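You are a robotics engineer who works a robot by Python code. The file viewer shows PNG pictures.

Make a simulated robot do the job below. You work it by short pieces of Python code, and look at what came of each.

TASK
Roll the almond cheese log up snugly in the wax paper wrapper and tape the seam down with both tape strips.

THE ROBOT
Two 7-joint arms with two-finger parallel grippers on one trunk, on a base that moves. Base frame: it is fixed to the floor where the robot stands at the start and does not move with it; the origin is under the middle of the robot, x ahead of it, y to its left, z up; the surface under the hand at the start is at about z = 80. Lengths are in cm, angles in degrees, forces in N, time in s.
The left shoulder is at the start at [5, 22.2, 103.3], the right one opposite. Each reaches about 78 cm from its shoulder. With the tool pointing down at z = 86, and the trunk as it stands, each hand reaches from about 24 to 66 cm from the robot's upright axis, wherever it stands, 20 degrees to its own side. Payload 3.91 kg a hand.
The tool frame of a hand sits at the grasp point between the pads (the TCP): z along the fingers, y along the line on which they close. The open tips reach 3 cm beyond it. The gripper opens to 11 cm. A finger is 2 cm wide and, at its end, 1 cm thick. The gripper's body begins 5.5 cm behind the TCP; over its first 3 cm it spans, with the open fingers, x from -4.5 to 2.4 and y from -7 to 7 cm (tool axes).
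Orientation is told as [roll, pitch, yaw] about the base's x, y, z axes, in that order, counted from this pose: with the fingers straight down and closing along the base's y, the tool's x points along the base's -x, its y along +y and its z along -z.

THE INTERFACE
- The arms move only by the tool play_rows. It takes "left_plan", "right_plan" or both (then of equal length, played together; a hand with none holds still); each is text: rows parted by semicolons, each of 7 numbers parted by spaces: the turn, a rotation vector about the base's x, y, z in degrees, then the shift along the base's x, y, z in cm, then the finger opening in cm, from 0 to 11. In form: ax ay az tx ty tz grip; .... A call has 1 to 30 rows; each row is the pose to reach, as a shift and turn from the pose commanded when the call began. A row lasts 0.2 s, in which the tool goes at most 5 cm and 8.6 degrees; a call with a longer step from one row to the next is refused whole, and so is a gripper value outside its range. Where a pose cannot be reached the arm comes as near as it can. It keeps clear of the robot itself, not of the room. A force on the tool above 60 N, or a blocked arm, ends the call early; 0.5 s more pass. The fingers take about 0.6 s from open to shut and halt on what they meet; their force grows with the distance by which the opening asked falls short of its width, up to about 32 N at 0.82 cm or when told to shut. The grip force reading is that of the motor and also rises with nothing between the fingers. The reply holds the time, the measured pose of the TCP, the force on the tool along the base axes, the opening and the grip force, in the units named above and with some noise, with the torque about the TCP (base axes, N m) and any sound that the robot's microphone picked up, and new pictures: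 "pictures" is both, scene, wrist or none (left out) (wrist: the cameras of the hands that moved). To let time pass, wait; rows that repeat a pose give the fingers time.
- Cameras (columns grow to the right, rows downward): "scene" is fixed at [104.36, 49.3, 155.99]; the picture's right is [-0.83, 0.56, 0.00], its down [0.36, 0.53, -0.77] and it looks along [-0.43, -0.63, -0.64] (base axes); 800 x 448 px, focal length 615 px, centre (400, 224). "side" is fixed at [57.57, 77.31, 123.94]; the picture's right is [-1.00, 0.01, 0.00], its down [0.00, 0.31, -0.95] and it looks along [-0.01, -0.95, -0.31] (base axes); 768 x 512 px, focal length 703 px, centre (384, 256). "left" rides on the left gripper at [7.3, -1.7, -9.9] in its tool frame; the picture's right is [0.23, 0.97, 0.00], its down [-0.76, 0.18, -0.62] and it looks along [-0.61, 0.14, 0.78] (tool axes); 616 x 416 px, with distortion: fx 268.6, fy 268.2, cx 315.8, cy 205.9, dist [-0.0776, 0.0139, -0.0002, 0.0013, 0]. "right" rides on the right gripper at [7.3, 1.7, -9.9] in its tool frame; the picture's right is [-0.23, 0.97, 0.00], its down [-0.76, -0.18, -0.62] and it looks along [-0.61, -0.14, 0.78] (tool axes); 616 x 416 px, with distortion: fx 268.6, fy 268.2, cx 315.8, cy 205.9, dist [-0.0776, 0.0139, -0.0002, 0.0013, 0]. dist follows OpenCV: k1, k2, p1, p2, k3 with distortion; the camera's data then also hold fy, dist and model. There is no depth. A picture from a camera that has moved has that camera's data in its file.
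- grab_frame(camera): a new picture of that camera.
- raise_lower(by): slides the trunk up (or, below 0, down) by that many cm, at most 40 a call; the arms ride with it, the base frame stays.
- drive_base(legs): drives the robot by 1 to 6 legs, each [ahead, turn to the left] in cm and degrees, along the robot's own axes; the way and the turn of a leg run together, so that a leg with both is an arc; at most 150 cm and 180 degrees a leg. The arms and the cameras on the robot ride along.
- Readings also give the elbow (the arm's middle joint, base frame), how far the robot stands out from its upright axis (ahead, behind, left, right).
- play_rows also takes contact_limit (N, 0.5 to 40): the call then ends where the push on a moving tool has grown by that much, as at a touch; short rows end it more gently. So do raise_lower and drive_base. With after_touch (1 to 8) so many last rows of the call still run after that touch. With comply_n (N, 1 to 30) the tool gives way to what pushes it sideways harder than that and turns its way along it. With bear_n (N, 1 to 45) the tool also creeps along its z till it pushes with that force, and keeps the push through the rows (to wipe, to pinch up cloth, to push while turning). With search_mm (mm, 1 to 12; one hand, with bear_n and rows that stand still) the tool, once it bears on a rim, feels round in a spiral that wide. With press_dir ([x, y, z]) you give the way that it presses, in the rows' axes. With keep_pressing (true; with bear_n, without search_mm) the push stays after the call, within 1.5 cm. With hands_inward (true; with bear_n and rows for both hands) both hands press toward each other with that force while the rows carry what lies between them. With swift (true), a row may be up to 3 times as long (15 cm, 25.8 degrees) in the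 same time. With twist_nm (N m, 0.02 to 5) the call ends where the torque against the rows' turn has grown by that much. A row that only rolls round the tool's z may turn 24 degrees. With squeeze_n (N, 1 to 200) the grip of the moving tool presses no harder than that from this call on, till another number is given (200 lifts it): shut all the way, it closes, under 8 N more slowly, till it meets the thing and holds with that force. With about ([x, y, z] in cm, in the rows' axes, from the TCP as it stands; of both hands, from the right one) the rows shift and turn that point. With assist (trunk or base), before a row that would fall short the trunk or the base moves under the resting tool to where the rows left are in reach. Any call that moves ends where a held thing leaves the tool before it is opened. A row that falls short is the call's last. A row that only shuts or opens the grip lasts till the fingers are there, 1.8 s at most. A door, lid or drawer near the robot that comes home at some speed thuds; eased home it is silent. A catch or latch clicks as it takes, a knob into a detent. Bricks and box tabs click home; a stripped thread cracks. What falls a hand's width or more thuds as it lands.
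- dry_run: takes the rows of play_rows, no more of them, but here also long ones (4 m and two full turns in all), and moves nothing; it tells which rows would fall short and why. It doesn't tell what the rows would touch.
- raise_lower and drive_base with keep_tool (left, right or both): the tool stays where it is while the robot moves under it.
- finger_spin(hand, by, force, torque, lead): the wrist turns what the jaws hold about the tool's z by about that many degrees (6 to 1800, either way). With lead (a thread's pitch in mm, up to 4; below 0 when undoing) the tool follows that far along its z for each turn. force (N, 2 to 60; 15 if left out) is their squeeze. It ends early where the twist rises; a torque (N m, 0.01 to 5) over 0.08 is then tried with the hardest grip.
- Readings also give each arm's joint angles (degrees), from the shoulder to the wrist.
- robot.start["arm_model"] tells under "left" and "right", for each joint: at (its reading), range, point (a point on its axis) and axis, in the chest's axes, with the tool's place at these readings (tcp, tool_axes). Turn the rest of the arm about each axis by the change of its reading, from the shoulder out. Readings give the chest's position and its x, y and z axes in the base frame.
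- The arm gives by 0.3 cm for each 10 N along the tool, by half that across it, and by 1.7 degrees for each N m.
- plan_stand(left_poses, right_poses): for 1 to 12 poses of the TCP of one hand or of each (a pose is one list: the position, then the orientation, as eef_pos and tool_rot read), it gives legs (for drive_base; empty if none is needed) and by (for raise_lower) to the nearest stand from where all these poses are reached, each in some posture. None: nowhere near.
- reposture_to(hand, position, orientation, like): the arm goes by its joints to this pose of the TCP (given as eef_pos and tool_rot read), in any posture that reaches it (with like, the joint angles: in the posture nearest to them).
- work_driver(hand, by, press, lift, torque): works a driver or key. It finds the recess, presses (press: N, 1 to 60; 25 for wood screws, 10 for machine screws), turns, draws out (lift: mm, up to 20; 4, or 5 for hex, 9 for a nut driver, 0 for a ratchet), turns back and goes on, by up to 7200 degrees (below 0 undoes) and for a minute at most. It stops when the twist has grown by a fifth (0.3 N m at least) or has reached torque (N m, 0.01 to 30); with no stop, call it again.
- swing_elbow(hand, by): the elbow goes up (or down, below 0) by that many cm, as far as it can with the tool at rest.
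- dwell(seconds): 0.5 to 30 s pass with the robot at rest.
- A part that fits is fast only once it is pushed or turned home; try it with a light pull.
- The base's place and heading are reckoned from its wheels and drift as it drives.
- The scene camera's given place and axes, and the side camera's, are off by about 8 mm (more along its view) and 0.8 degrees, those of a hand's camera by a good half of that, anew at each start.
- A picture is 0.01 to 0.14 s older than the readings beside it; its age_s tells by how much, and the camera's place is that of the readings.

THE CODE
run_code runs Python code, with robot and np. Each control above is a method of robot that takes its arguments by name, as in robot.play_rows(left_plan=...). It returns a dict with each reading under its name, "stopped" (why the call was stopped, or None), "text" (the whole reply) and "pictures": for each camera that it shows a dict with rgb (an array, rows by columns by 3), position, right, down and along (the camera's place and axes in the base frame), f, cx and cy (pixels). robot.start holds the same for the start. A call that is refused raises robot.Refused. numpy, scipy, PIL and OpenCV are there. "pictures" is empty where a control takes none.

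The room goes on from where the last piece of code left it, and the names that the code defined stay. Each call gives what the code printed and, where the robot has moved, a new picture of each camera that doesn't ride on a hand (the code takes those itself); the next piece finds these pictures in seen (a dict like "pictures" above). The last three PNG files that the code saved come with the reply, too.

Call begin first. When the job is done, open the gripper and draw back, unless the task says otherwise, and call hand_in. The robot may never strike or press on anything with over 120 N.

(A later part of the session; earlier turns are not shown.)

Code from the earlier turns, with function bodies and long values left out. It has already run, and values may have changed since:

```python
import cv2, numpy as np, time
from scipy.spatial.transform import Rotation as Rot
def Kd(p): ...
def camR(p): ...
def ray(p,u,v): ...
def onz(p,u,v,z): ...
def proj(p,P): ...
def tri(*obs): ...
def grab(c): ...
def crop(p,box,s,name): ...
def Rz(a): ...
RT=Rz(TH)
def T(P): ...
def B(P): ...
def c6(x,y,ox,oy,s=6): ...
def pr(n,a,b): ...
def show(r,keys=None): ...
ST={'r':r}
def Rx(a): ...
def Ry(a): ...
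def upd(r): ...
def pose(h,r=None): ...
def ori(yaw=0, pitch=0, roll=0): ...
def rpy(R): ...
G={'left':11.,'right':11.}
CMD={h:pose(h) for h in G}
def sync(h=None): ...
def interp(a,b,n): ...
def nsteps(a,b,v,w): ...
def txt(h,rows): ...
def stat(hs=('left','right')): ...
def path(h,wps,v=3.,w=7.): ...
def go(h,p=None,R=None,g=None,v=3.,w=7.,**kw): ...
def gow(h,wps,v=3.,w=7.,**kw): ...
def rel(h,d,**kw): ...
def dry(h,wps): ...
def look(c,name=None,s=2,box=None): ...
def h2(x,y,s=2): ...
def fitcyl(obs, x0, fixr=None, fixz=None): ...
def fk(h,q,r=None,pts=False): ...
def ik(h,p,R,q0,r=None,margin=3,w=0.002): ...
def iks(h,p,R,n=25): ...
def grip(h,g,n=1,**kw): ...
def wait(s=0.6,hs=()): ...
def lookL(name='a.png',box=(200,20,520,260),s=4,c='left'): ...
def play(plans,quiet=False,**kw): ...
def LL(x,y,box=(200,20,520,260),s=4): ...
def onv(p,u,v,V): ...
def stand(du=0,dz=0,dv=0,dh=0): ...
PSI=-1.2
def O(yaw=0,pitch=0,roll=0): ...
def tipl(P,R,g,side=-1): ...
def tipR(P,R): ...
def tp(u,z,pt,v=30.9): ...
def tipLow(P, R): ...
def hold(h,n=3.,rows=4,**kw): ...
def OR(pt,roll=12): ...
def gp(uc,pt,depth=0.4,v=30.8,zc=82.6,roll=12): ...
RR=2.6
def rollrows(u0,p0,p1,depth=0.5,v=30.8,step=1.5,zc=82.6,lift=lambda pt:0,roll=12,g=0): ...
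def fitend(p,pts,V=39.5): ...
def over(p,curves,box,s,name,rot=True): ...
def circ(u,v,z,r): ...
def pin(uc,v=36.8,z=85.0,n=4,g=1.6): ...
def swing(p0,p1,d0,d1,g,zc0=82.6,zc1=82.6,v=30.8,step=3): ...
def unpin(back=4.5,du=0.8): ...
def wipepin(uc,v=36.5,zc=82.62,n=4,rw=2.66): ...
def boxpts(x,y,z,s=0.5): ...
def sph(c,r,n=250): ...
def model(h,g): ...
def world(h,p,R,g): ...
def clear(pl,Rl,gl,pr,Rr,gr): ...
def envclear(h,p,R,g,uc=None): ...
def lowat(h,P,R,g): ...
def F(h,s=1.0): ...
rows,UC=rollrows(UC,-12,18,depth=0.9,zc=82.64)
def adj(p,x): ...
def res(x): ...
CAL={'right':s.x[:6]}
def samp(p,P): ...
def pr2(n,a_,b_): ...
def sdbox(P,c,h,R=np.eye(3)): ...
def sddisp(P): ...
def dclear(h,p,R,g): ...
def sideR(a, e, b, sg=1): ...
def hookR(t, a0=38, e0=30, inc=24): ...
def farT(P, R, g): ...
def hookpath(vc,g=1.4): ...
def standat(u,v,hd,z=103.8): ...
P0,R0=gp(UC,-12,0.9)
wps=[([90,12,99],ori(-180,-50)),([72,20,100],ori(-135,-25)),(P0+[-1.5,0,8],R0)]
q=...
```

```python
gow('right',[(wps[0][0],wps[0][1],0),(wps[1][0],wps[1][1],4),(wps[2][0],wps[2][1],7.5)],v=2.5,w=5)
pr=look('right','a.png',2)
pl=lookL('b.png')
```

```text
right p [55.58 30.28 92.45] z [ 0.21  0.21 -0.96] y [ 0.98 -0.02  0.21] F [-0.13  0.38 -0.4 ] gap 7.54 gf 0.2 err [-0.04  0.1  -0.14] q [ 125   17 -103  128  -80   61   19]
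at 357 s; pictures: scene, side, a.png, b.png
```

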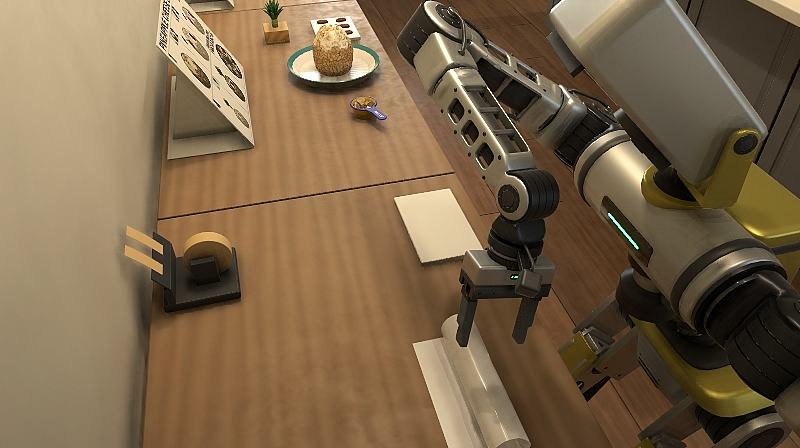

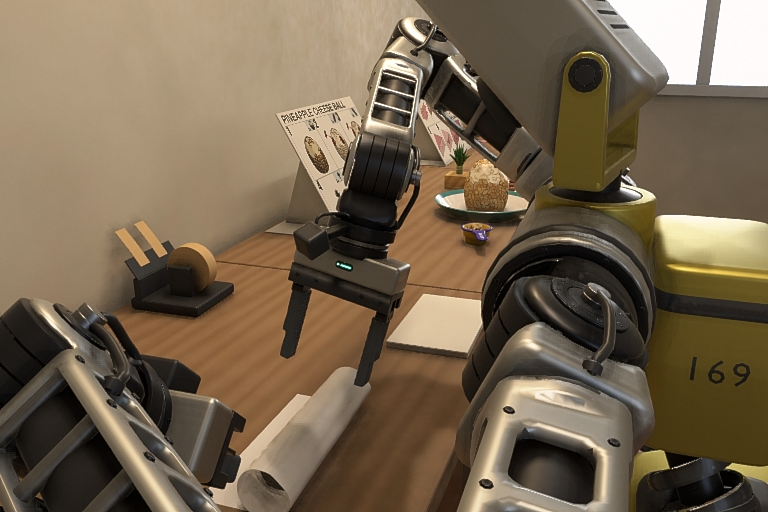

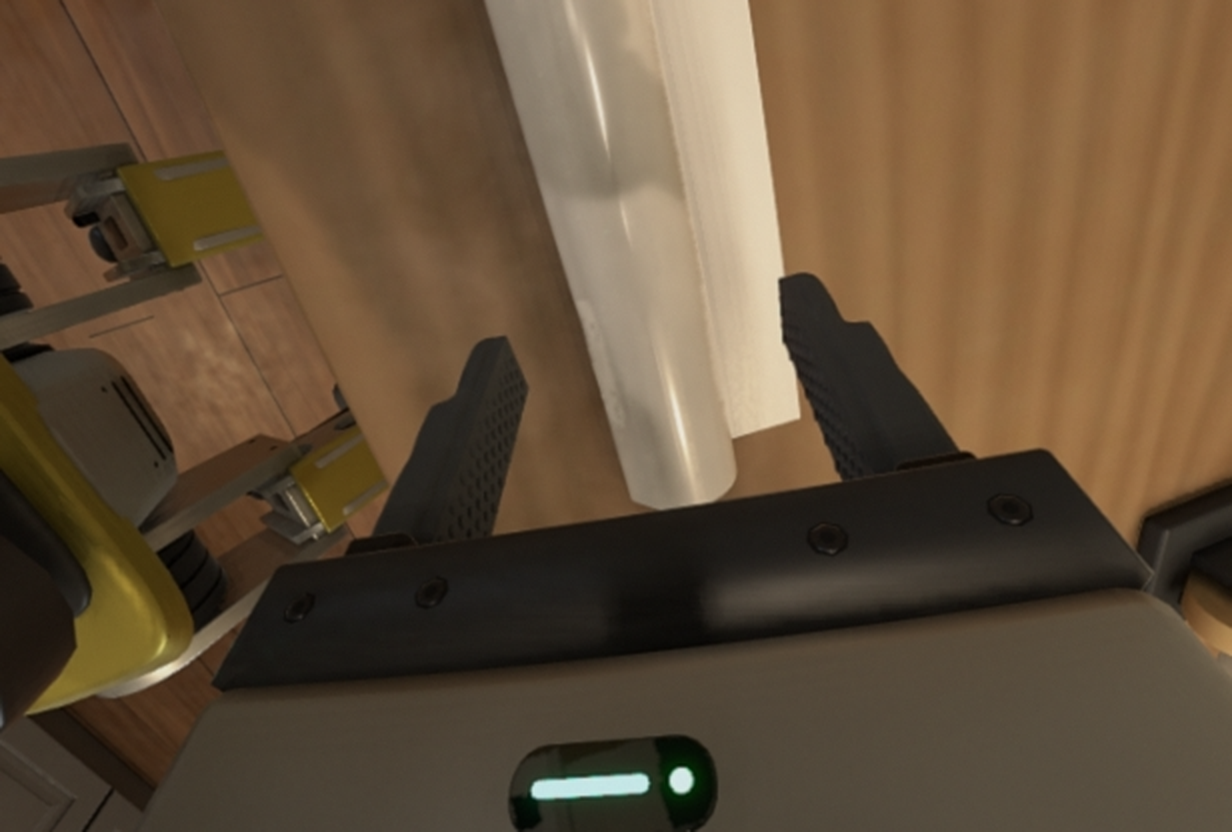

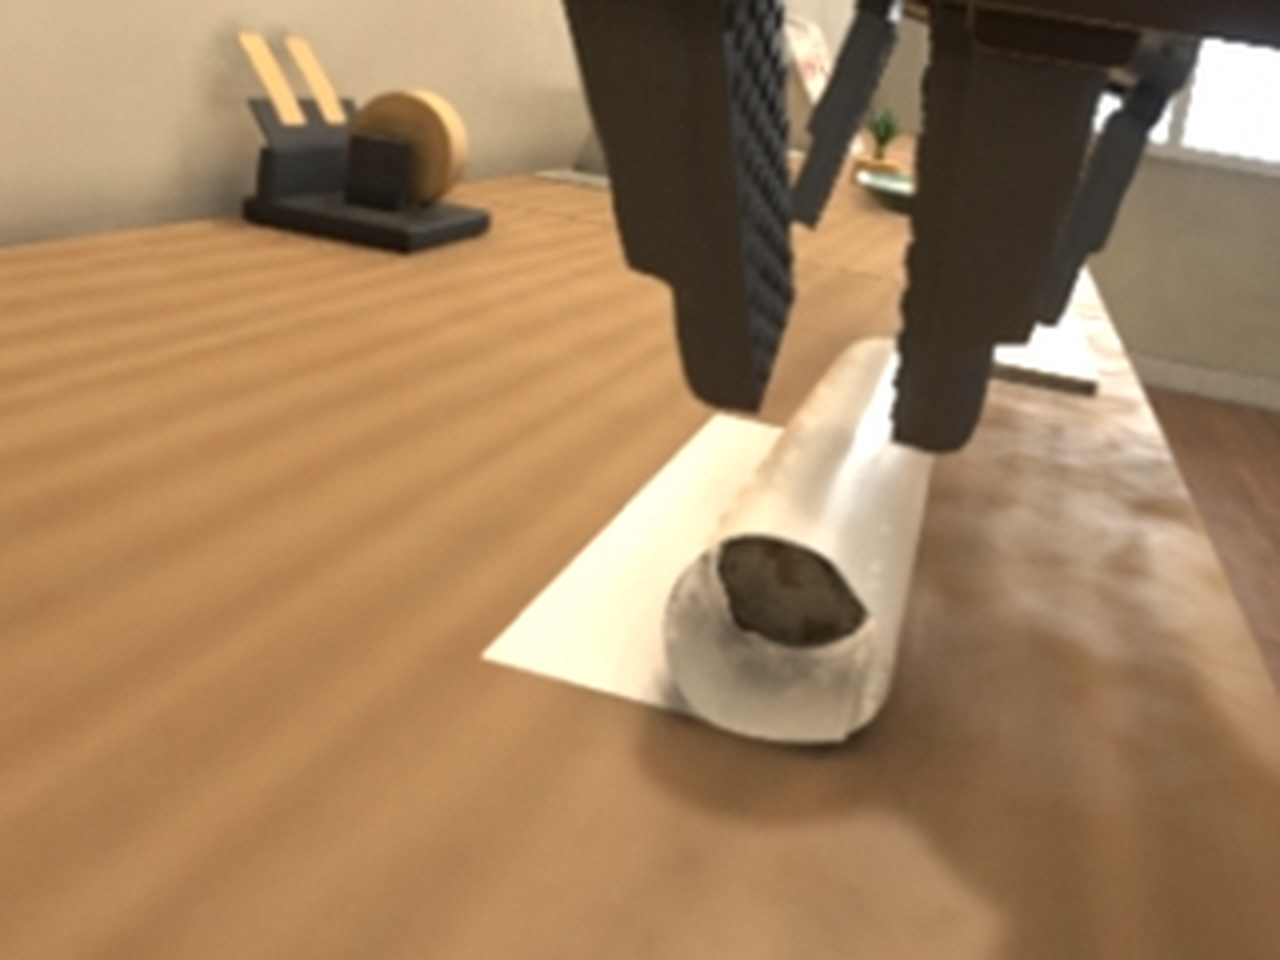

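```python
pa=adj(pr,CAL['right'])
obs=[(pa,*h2(*q)) for q in [(487,10),(540,190),(585,340),(628,495),(655,10),(683,200),(712,340),(735,455)]]
print(fitcyl(obs,[57.4,0.02,82.6,2.6,30.8],fixr=2.62,fixz=82.62))
for q in [(748,5),(800,417),(733,438)]: print(T(onz(pa,*h2(*q),80.05)))
def ln(u,z,v0=21.3,v1=43): 
    v=np.linspace(v0,v1,20);return np.c_[u+0.021*(v-30.8),v,z+0*v]
over(pa,[(circ(57.4-0.2,21.3,82.62,2.62),'red'),(ln(64.1,80.05),'blue'),(circ(57.4,30.8,82.62,2.62),'red')],(200,0,450,270),4,'a.png',rot=False)
```

```text
(array([56.99,  0.01, 82.6 ,  2.6 ]), array([ 0.03, -0.02, -0.1 , -0.01,  0.12, -0.17, -0.07,  0.03]))
[64.25 39.54 80.05]
[64.04 21.05 80.05]
[60.31 21.03 80.05]
at 357 s; pictures: a.png
```

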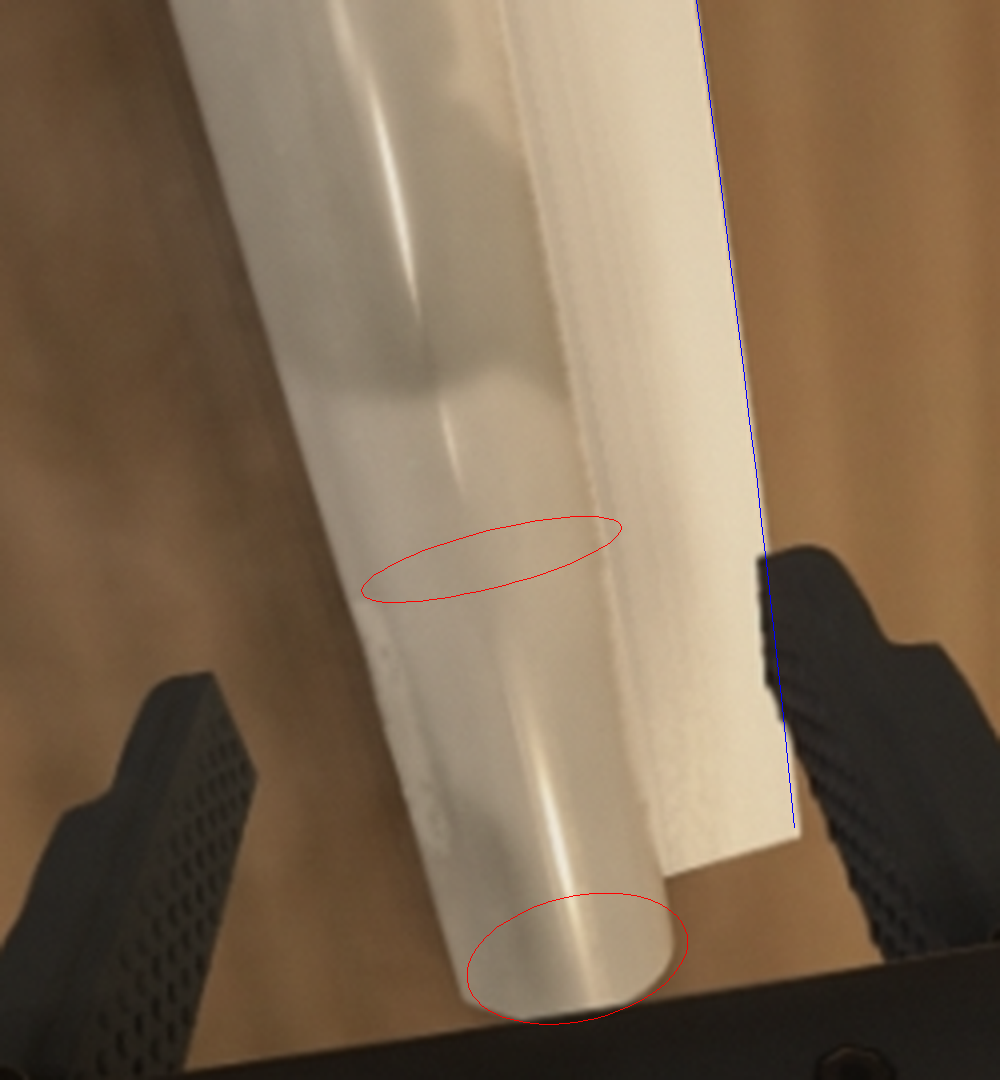

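```python
UC=57.1
P0,R0=gp(UC,-12,0.9)
gow('right',[(P0-2.5*R0[:,2],R0,7.0)],v=1.5,quiet=True)
gow('right',[(P0,R0,7.0)],v=0.6)
grip('right',5.8,2,squeeze_n=10)
grip('right',0,3,squeeze_n=10)
print(F('right'))
lookL('a.png')
rows,U1=rollrows(UC,-12,26,0.9)
play({'right':rows});UC=U1;print(UC,F('right'))
lookL('b.png')
```

```text
right p [56.76 30.16 84.49] z [ 0.21  0.21 -0.96] y [ 0.98 -0.02  0.21] F [ 0.31  0.32 -0.6 ] gap 7.02 gf 0.2 err [ 0.1  -0.03 -0.1 ] q [ 117   13 -114  128  -97   55   27]
right p [56.76 30.16 84.5 ] z [ 0.21  0.2  -0.96] y [ 0.98 -0.02  0.21] F [-1.06 -0.9  -0.6 ] gap 5.84 gf 0.1 err [ 0.1  -0.03 -0.09] q [ 117   13 -114  128  -97   54   27]
right p [56.67 30.14 84.45] z [ 0.21  0.2  -0.96] y [ 0.98 -0.02  0.21] F [-0.5  -0.07 -0.2 ] gap 5.03 gf 8.9 err [ 0.01 -0.05 -0.14] q [ 117   13 -114  129  -97   55   27]
[-0.32 -0.    0.3 ]
right p [59.74 30.13 84.36] z [-0.42  0.22 -0.88] y [ 0.9  -0.02 -0.43] F [0.01 1.17 1.4 ] gap 5.03 gf 9.9 err [ 0.04  0.01 -0.07] q [  99   18 -106   99  -54   70  -16]
58.8243853009704 [0.73 0.04 2.  ]
at 370 s; pictures: scene, side, a.png, b.png
```

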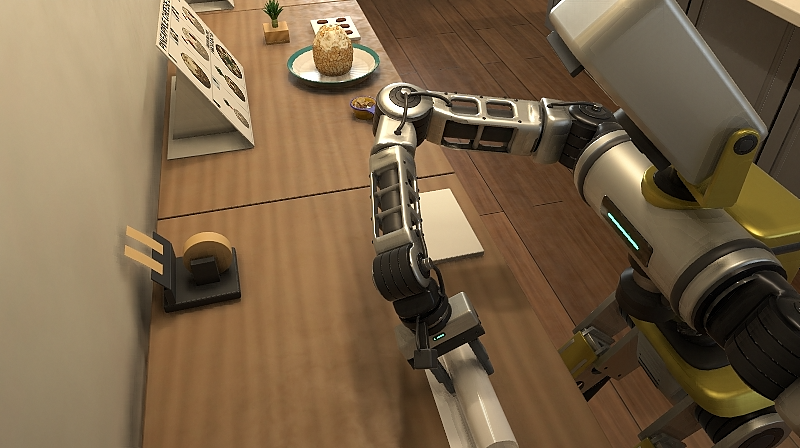

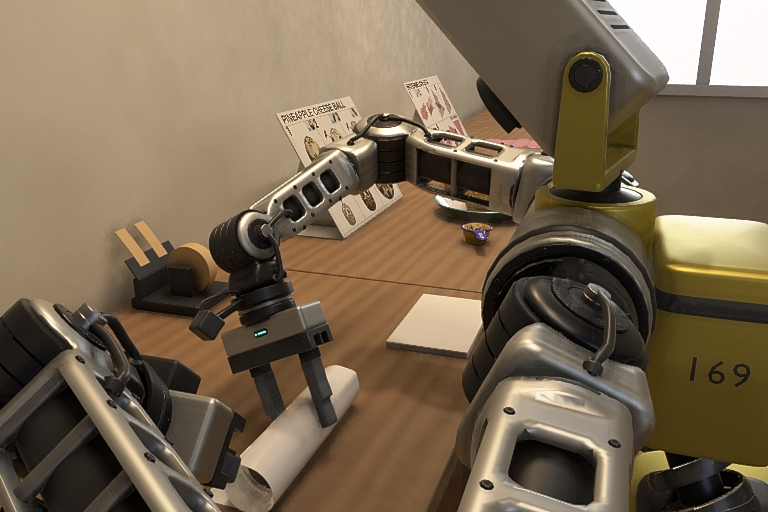

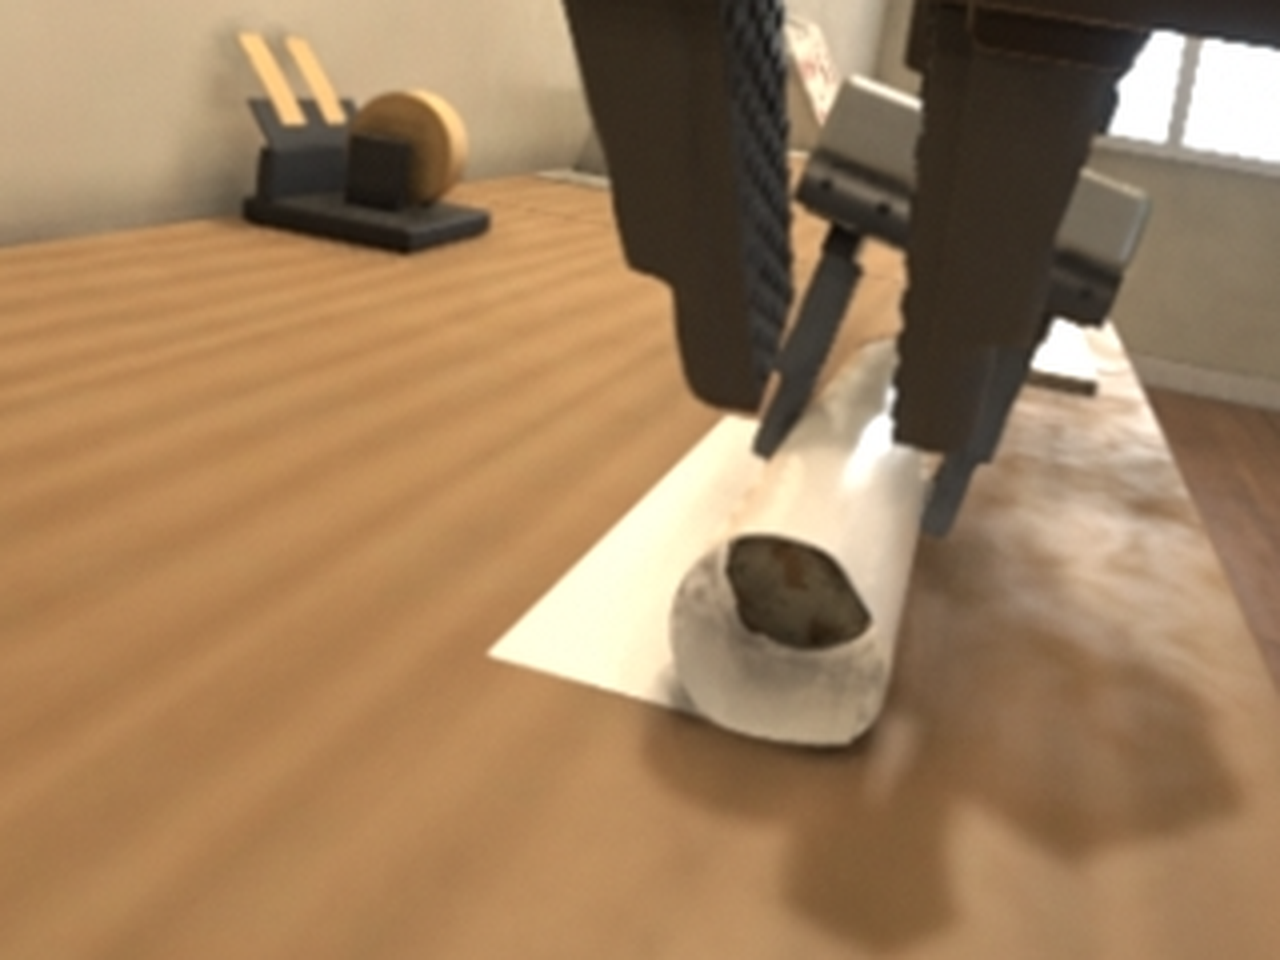

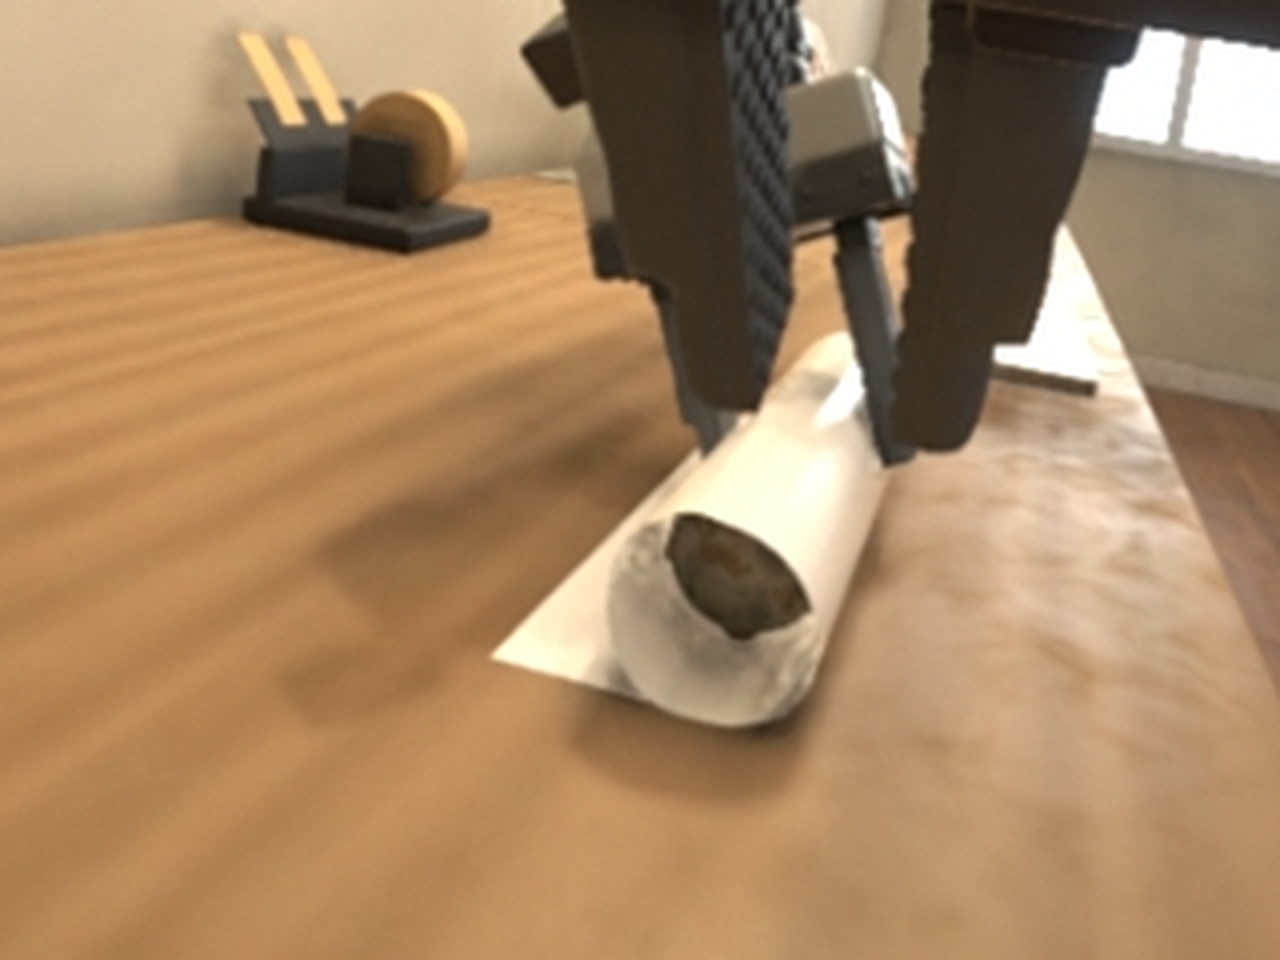

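```python
def release(p0=26,g=6.6):
    rows=[(*gp(UC,p0,0.9-0.3*k),gg) for k,gg in [(0.5,5.5),(1,5.8),(2,g)]]
    play({'right':rows},quiet=True)
release()
wait(0.6);lookL('a.png')
play({'right':swing(26,-14,0.3,0.9,6.6)})
wait(0.6)
lookL('b.png');pr=look('right','c.png',2)
```

```text
right p [58.28 30.23 84.58] z [ 0.24  0.2  -0.95] y [ 0.97 -0.02  0.24] F [-0.17  0.47  0.9 ] gap 6.62 gf 0.1 err [-0.04  0.05  0.01] q [ 118   13 -116  127  -98   53   26]
at 375 s; pictures: scene, side, a.png, b.png, c.png
```

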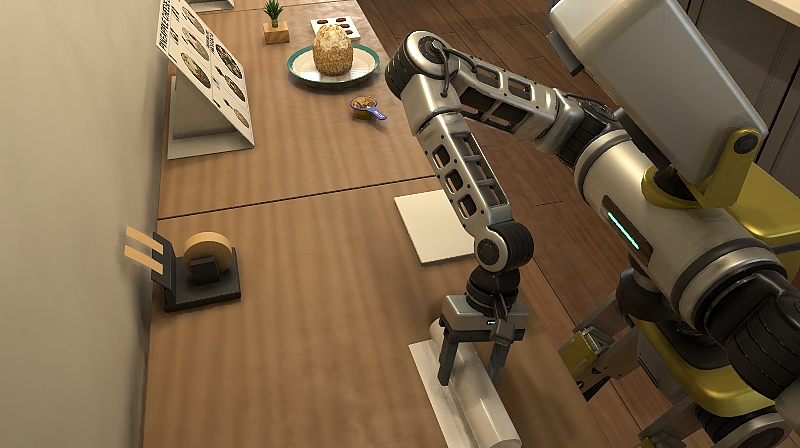

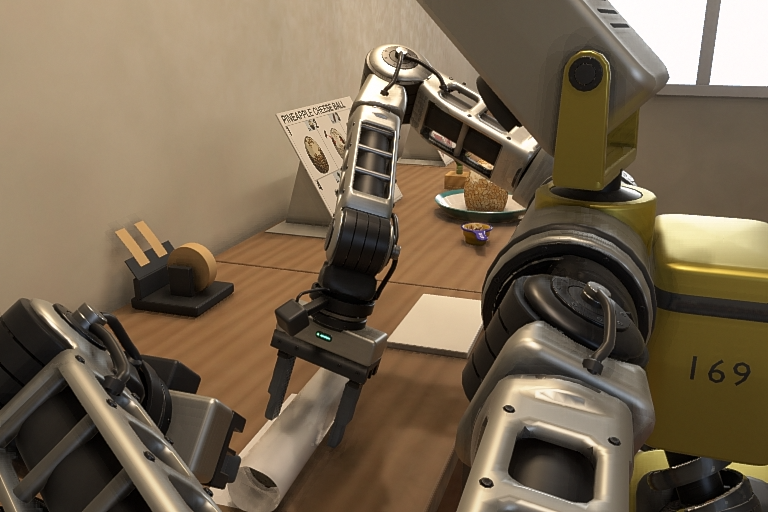

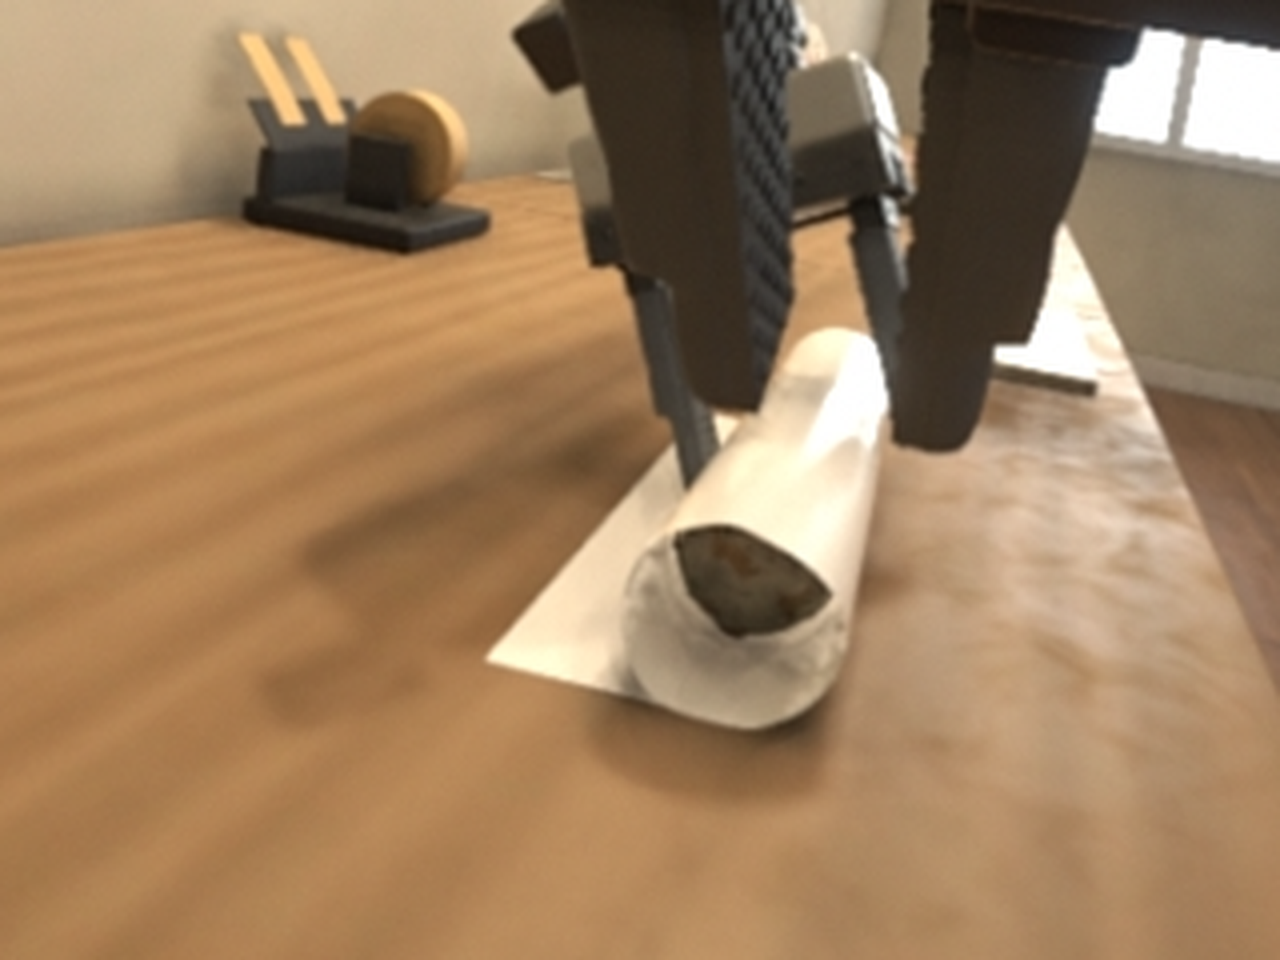

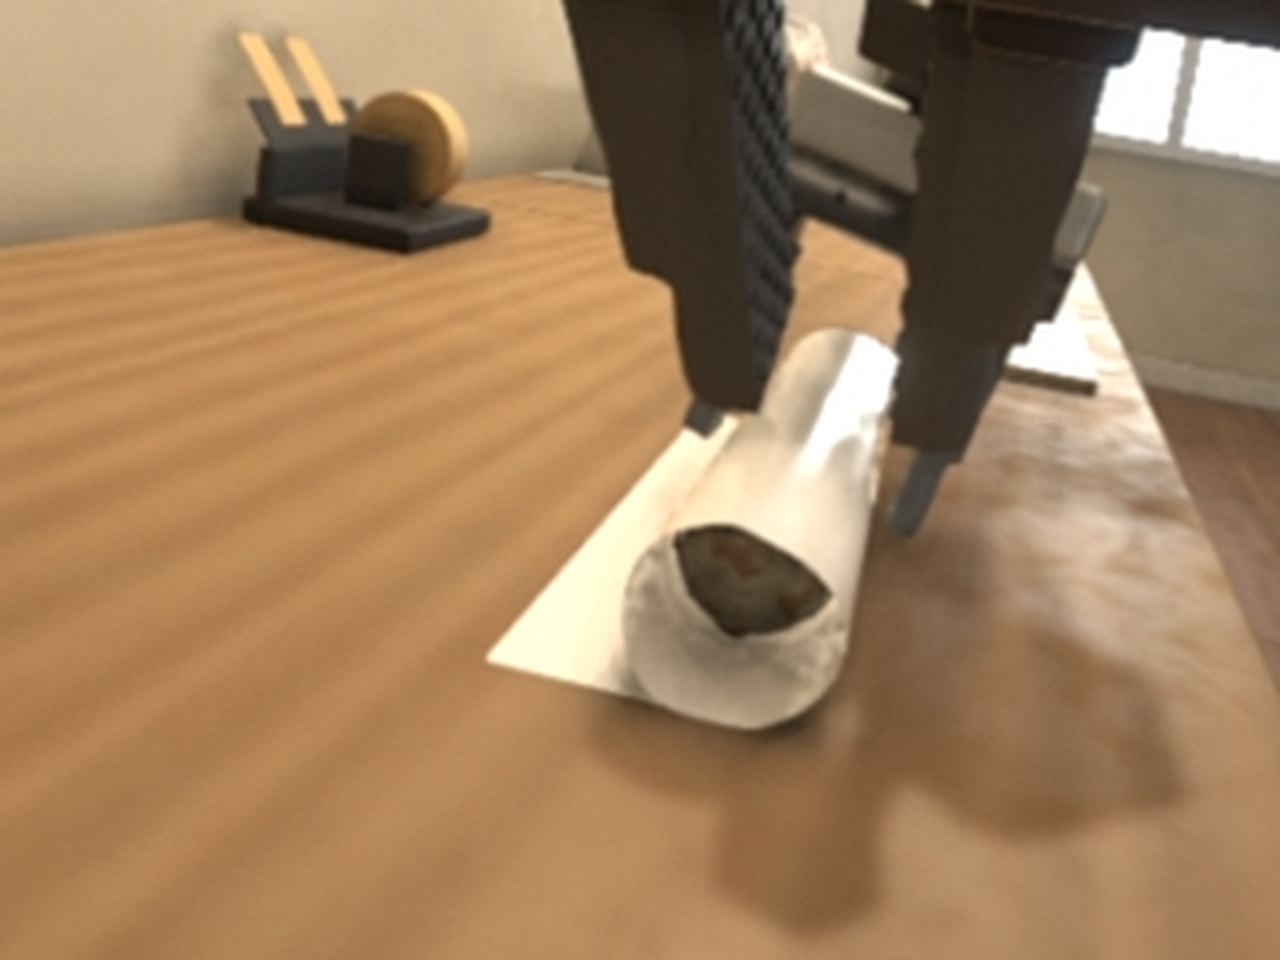

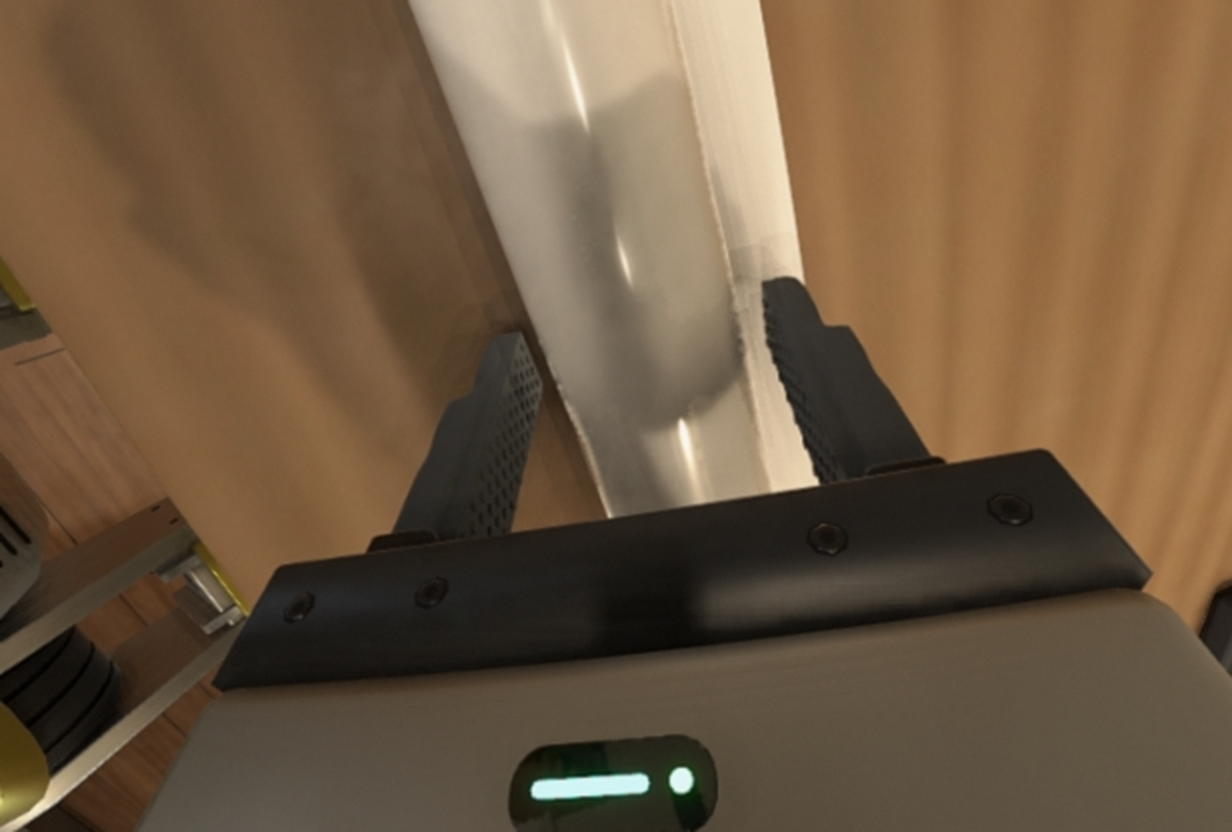

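```python
def stroke(p0=-14,p1=26,sq=10):
    global UC
    go('right',*gp(UC,p0,0.9),g=G['right'],v=0.3,quiet=True)
    grip('right',5.8,1,squeeze_n=sq,quiet=True)
    grip('right',0,3,squeeze_n=sq)
    rows,U1=rollrows(UC,p0,p1,0.9)
    play({'right':rows});UC=U1
UC-=0.25
stroke();print(UC);release();play({'right':swing(26,-14,0.3,0.9,6.6)},quiet=True);wait(0.5)
lookL('a.png')
pr=look('right','b.png',2)
```

```text
right p [58.01 30.26 84.44] z [ 0.24  0.2  -0.95] y [ 0.97 -0.02  0.24] F [1.26 0.02 0.4 ] gap 5.05 gf 9.7 err [-0.06  0.08 -0.13] q [ 118   12 -116  127  -98   53   26]
right p [61.3  30.16 84.52] z [-0.42  0.21 -0.88] y [ 0.9  -0.02 -0.44] F [ 0.81 -1.09  4.3 ] gap 5.14 gf 11.6 err [0.03 0.04 0.09] q [  99   17 -106   95  -53   72  -19]
60.3895277230445
at 388 s; pictures: scene, side, a.png, b.png
```

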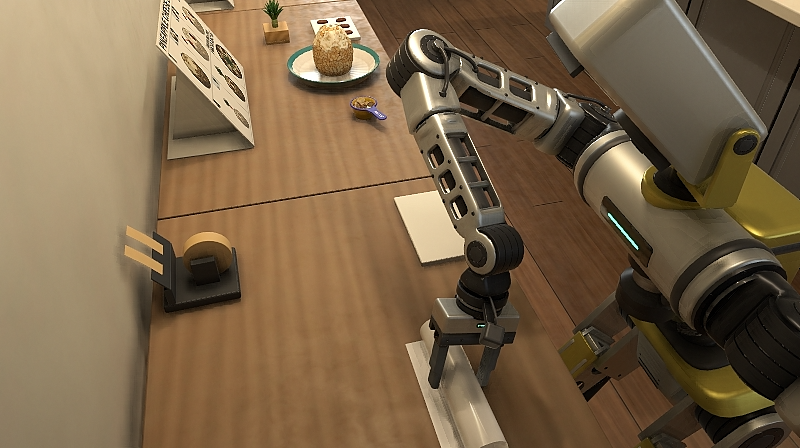

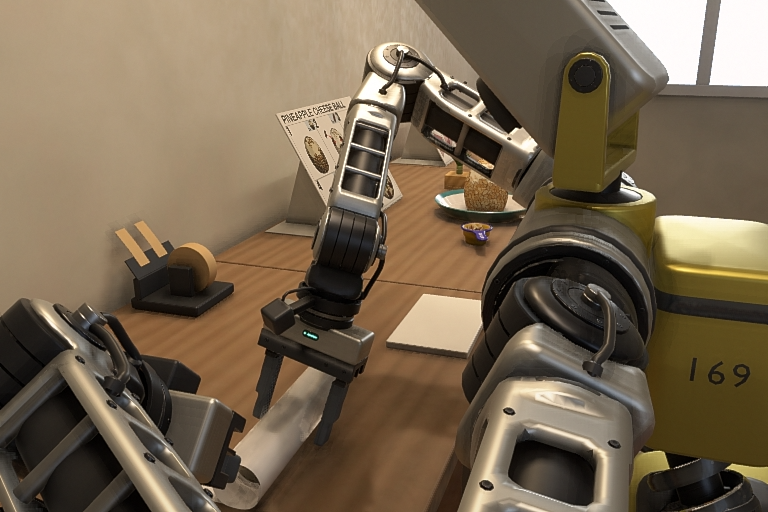

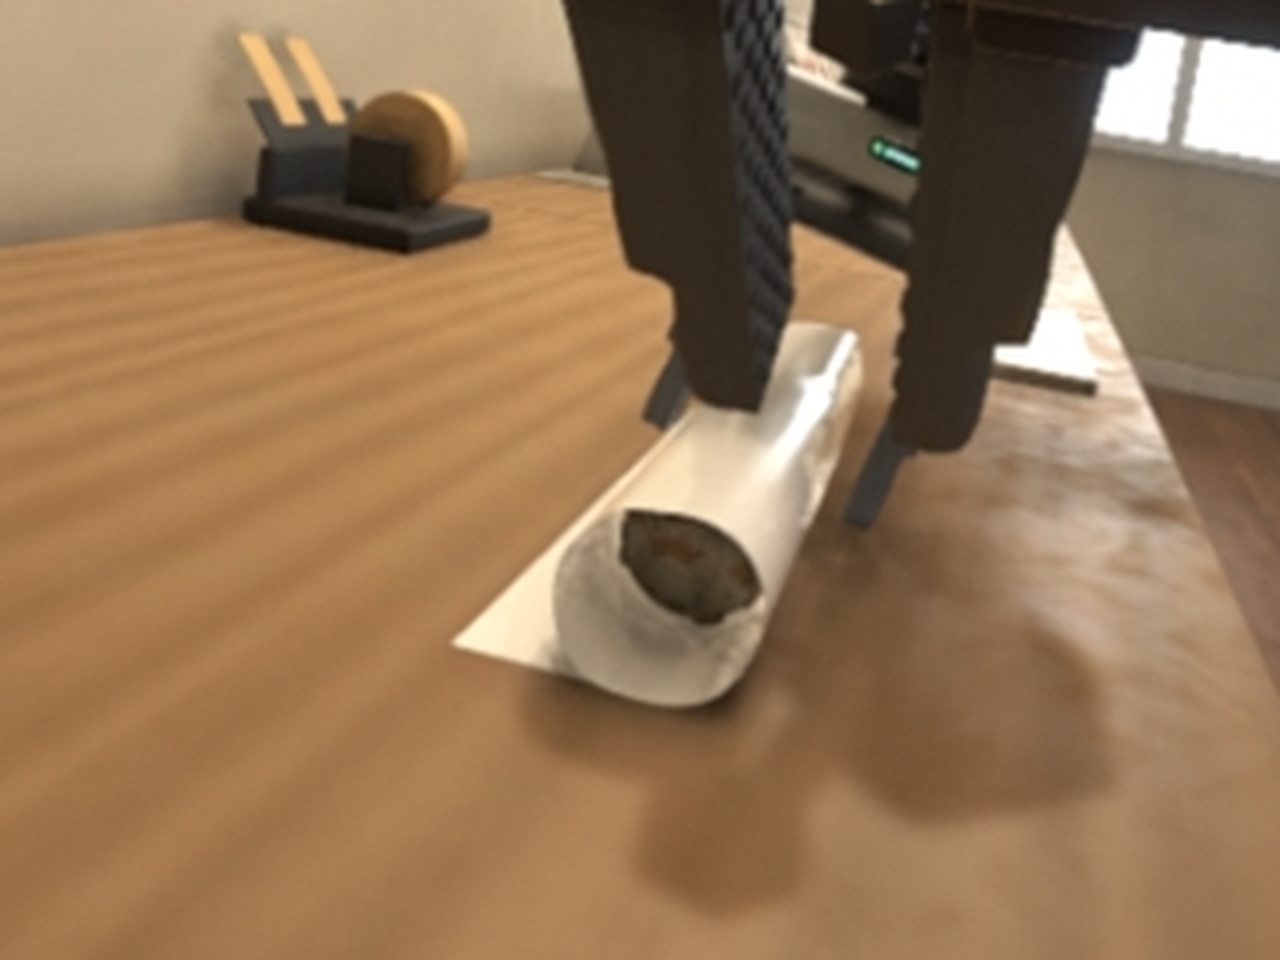

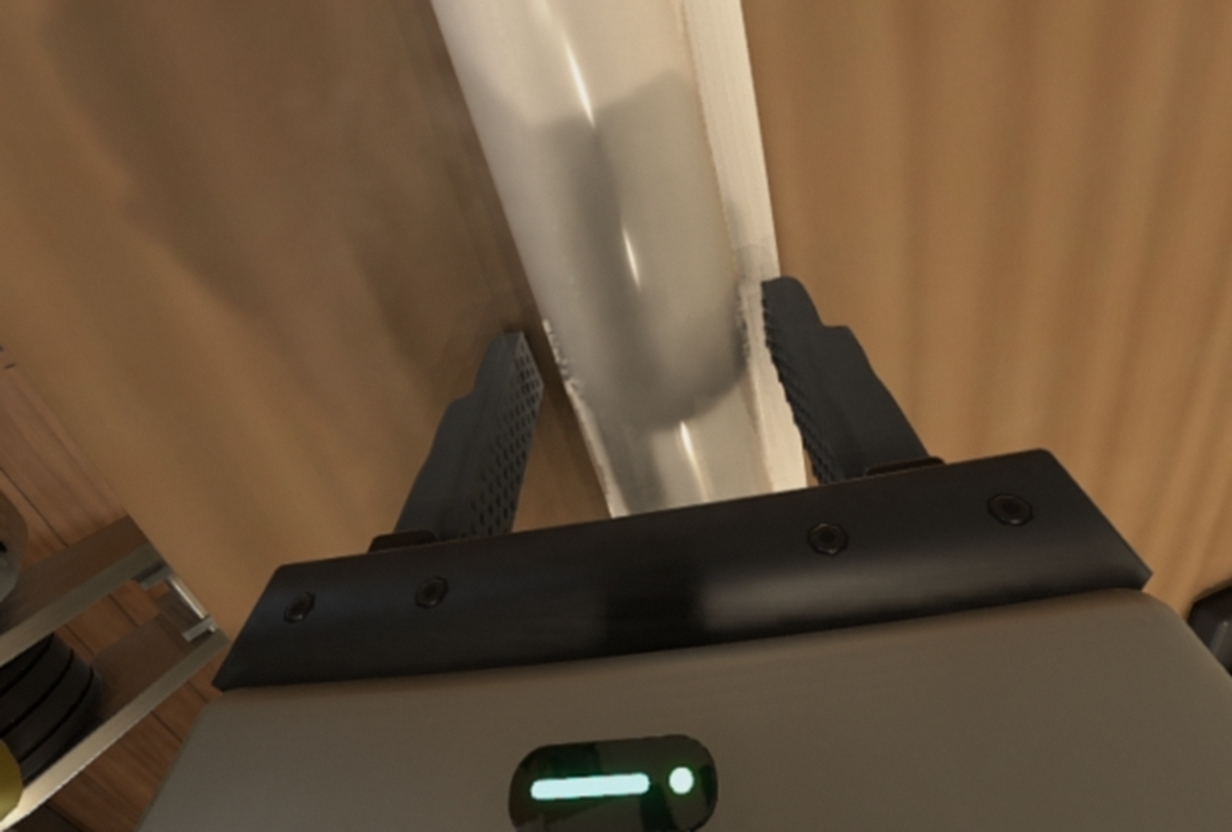

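```python
def release(p0=23,g=6.6):
    rows=[(*gp(UC,p0,0.9-0.3*k),gg) for k,gg in [(0.5,5.5),(1,5.8),(2,g)]]
    play({'right':rows},quiet=True)
def measR(pr,pts):
    pa=adj(pr,CAL['right']); return fitcyl([(pa,*h2(*q)) for q in pts],[UC,0.02,82.6,2.6,30.8],fixz=82.62)
print(measR(pr,[(433,5),(500,200),(565,380),(610,515),(682,10),(712,170),(742,330),(768,485)]))
print([T(onz(adj(pr,CAL['right']),*h2(*q),80.05)) for q in [(741,5),(778,270),(805,480)]])
stroke(-14,23);print(UC);release();play({'right':swing(23,-14,0.3,0.9,6.6)},quiet=True);wait(0.5)
lookL('a.png')
pr=look('right','b.png',2)
```

```text
(array([60.32, -0.01, 82.6 ,  2.39]), array([ 0.04,  0.02, -0.06, -0.  ,  0.03,  0.  ,  0.  , -0.04]))
[array([65.27, 38.29, 80.05]), array([65.2 , 31.12, 80.05]), array([65.18, 23.12, 80.05])]
right p [59.83 30.26 84.55] z [ 0.25  0.2  -0.95] y [ 0.97 -0.02  0.25] F [-0.31 -0.32 -0.3 ] gap 5.08 gf 9.3 err [-0.05  0.07 -0.02] q [ 119   13 -117  124  -96   52   22]
right p [62.81 30.02 84.35] z [-0.38  0.22 -0.9 ] y [ 0.92 -0.02 -0.39] F [-0.42  0.91 -0.5 ] gap 5.08 gf 9.9 err [-0.04 -0.11 -0.12] q [ 101   16 -108   93  -53   71  -21]
62.068534463463045
at 400 s; pictures: scene, side, a.png, b.png
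```

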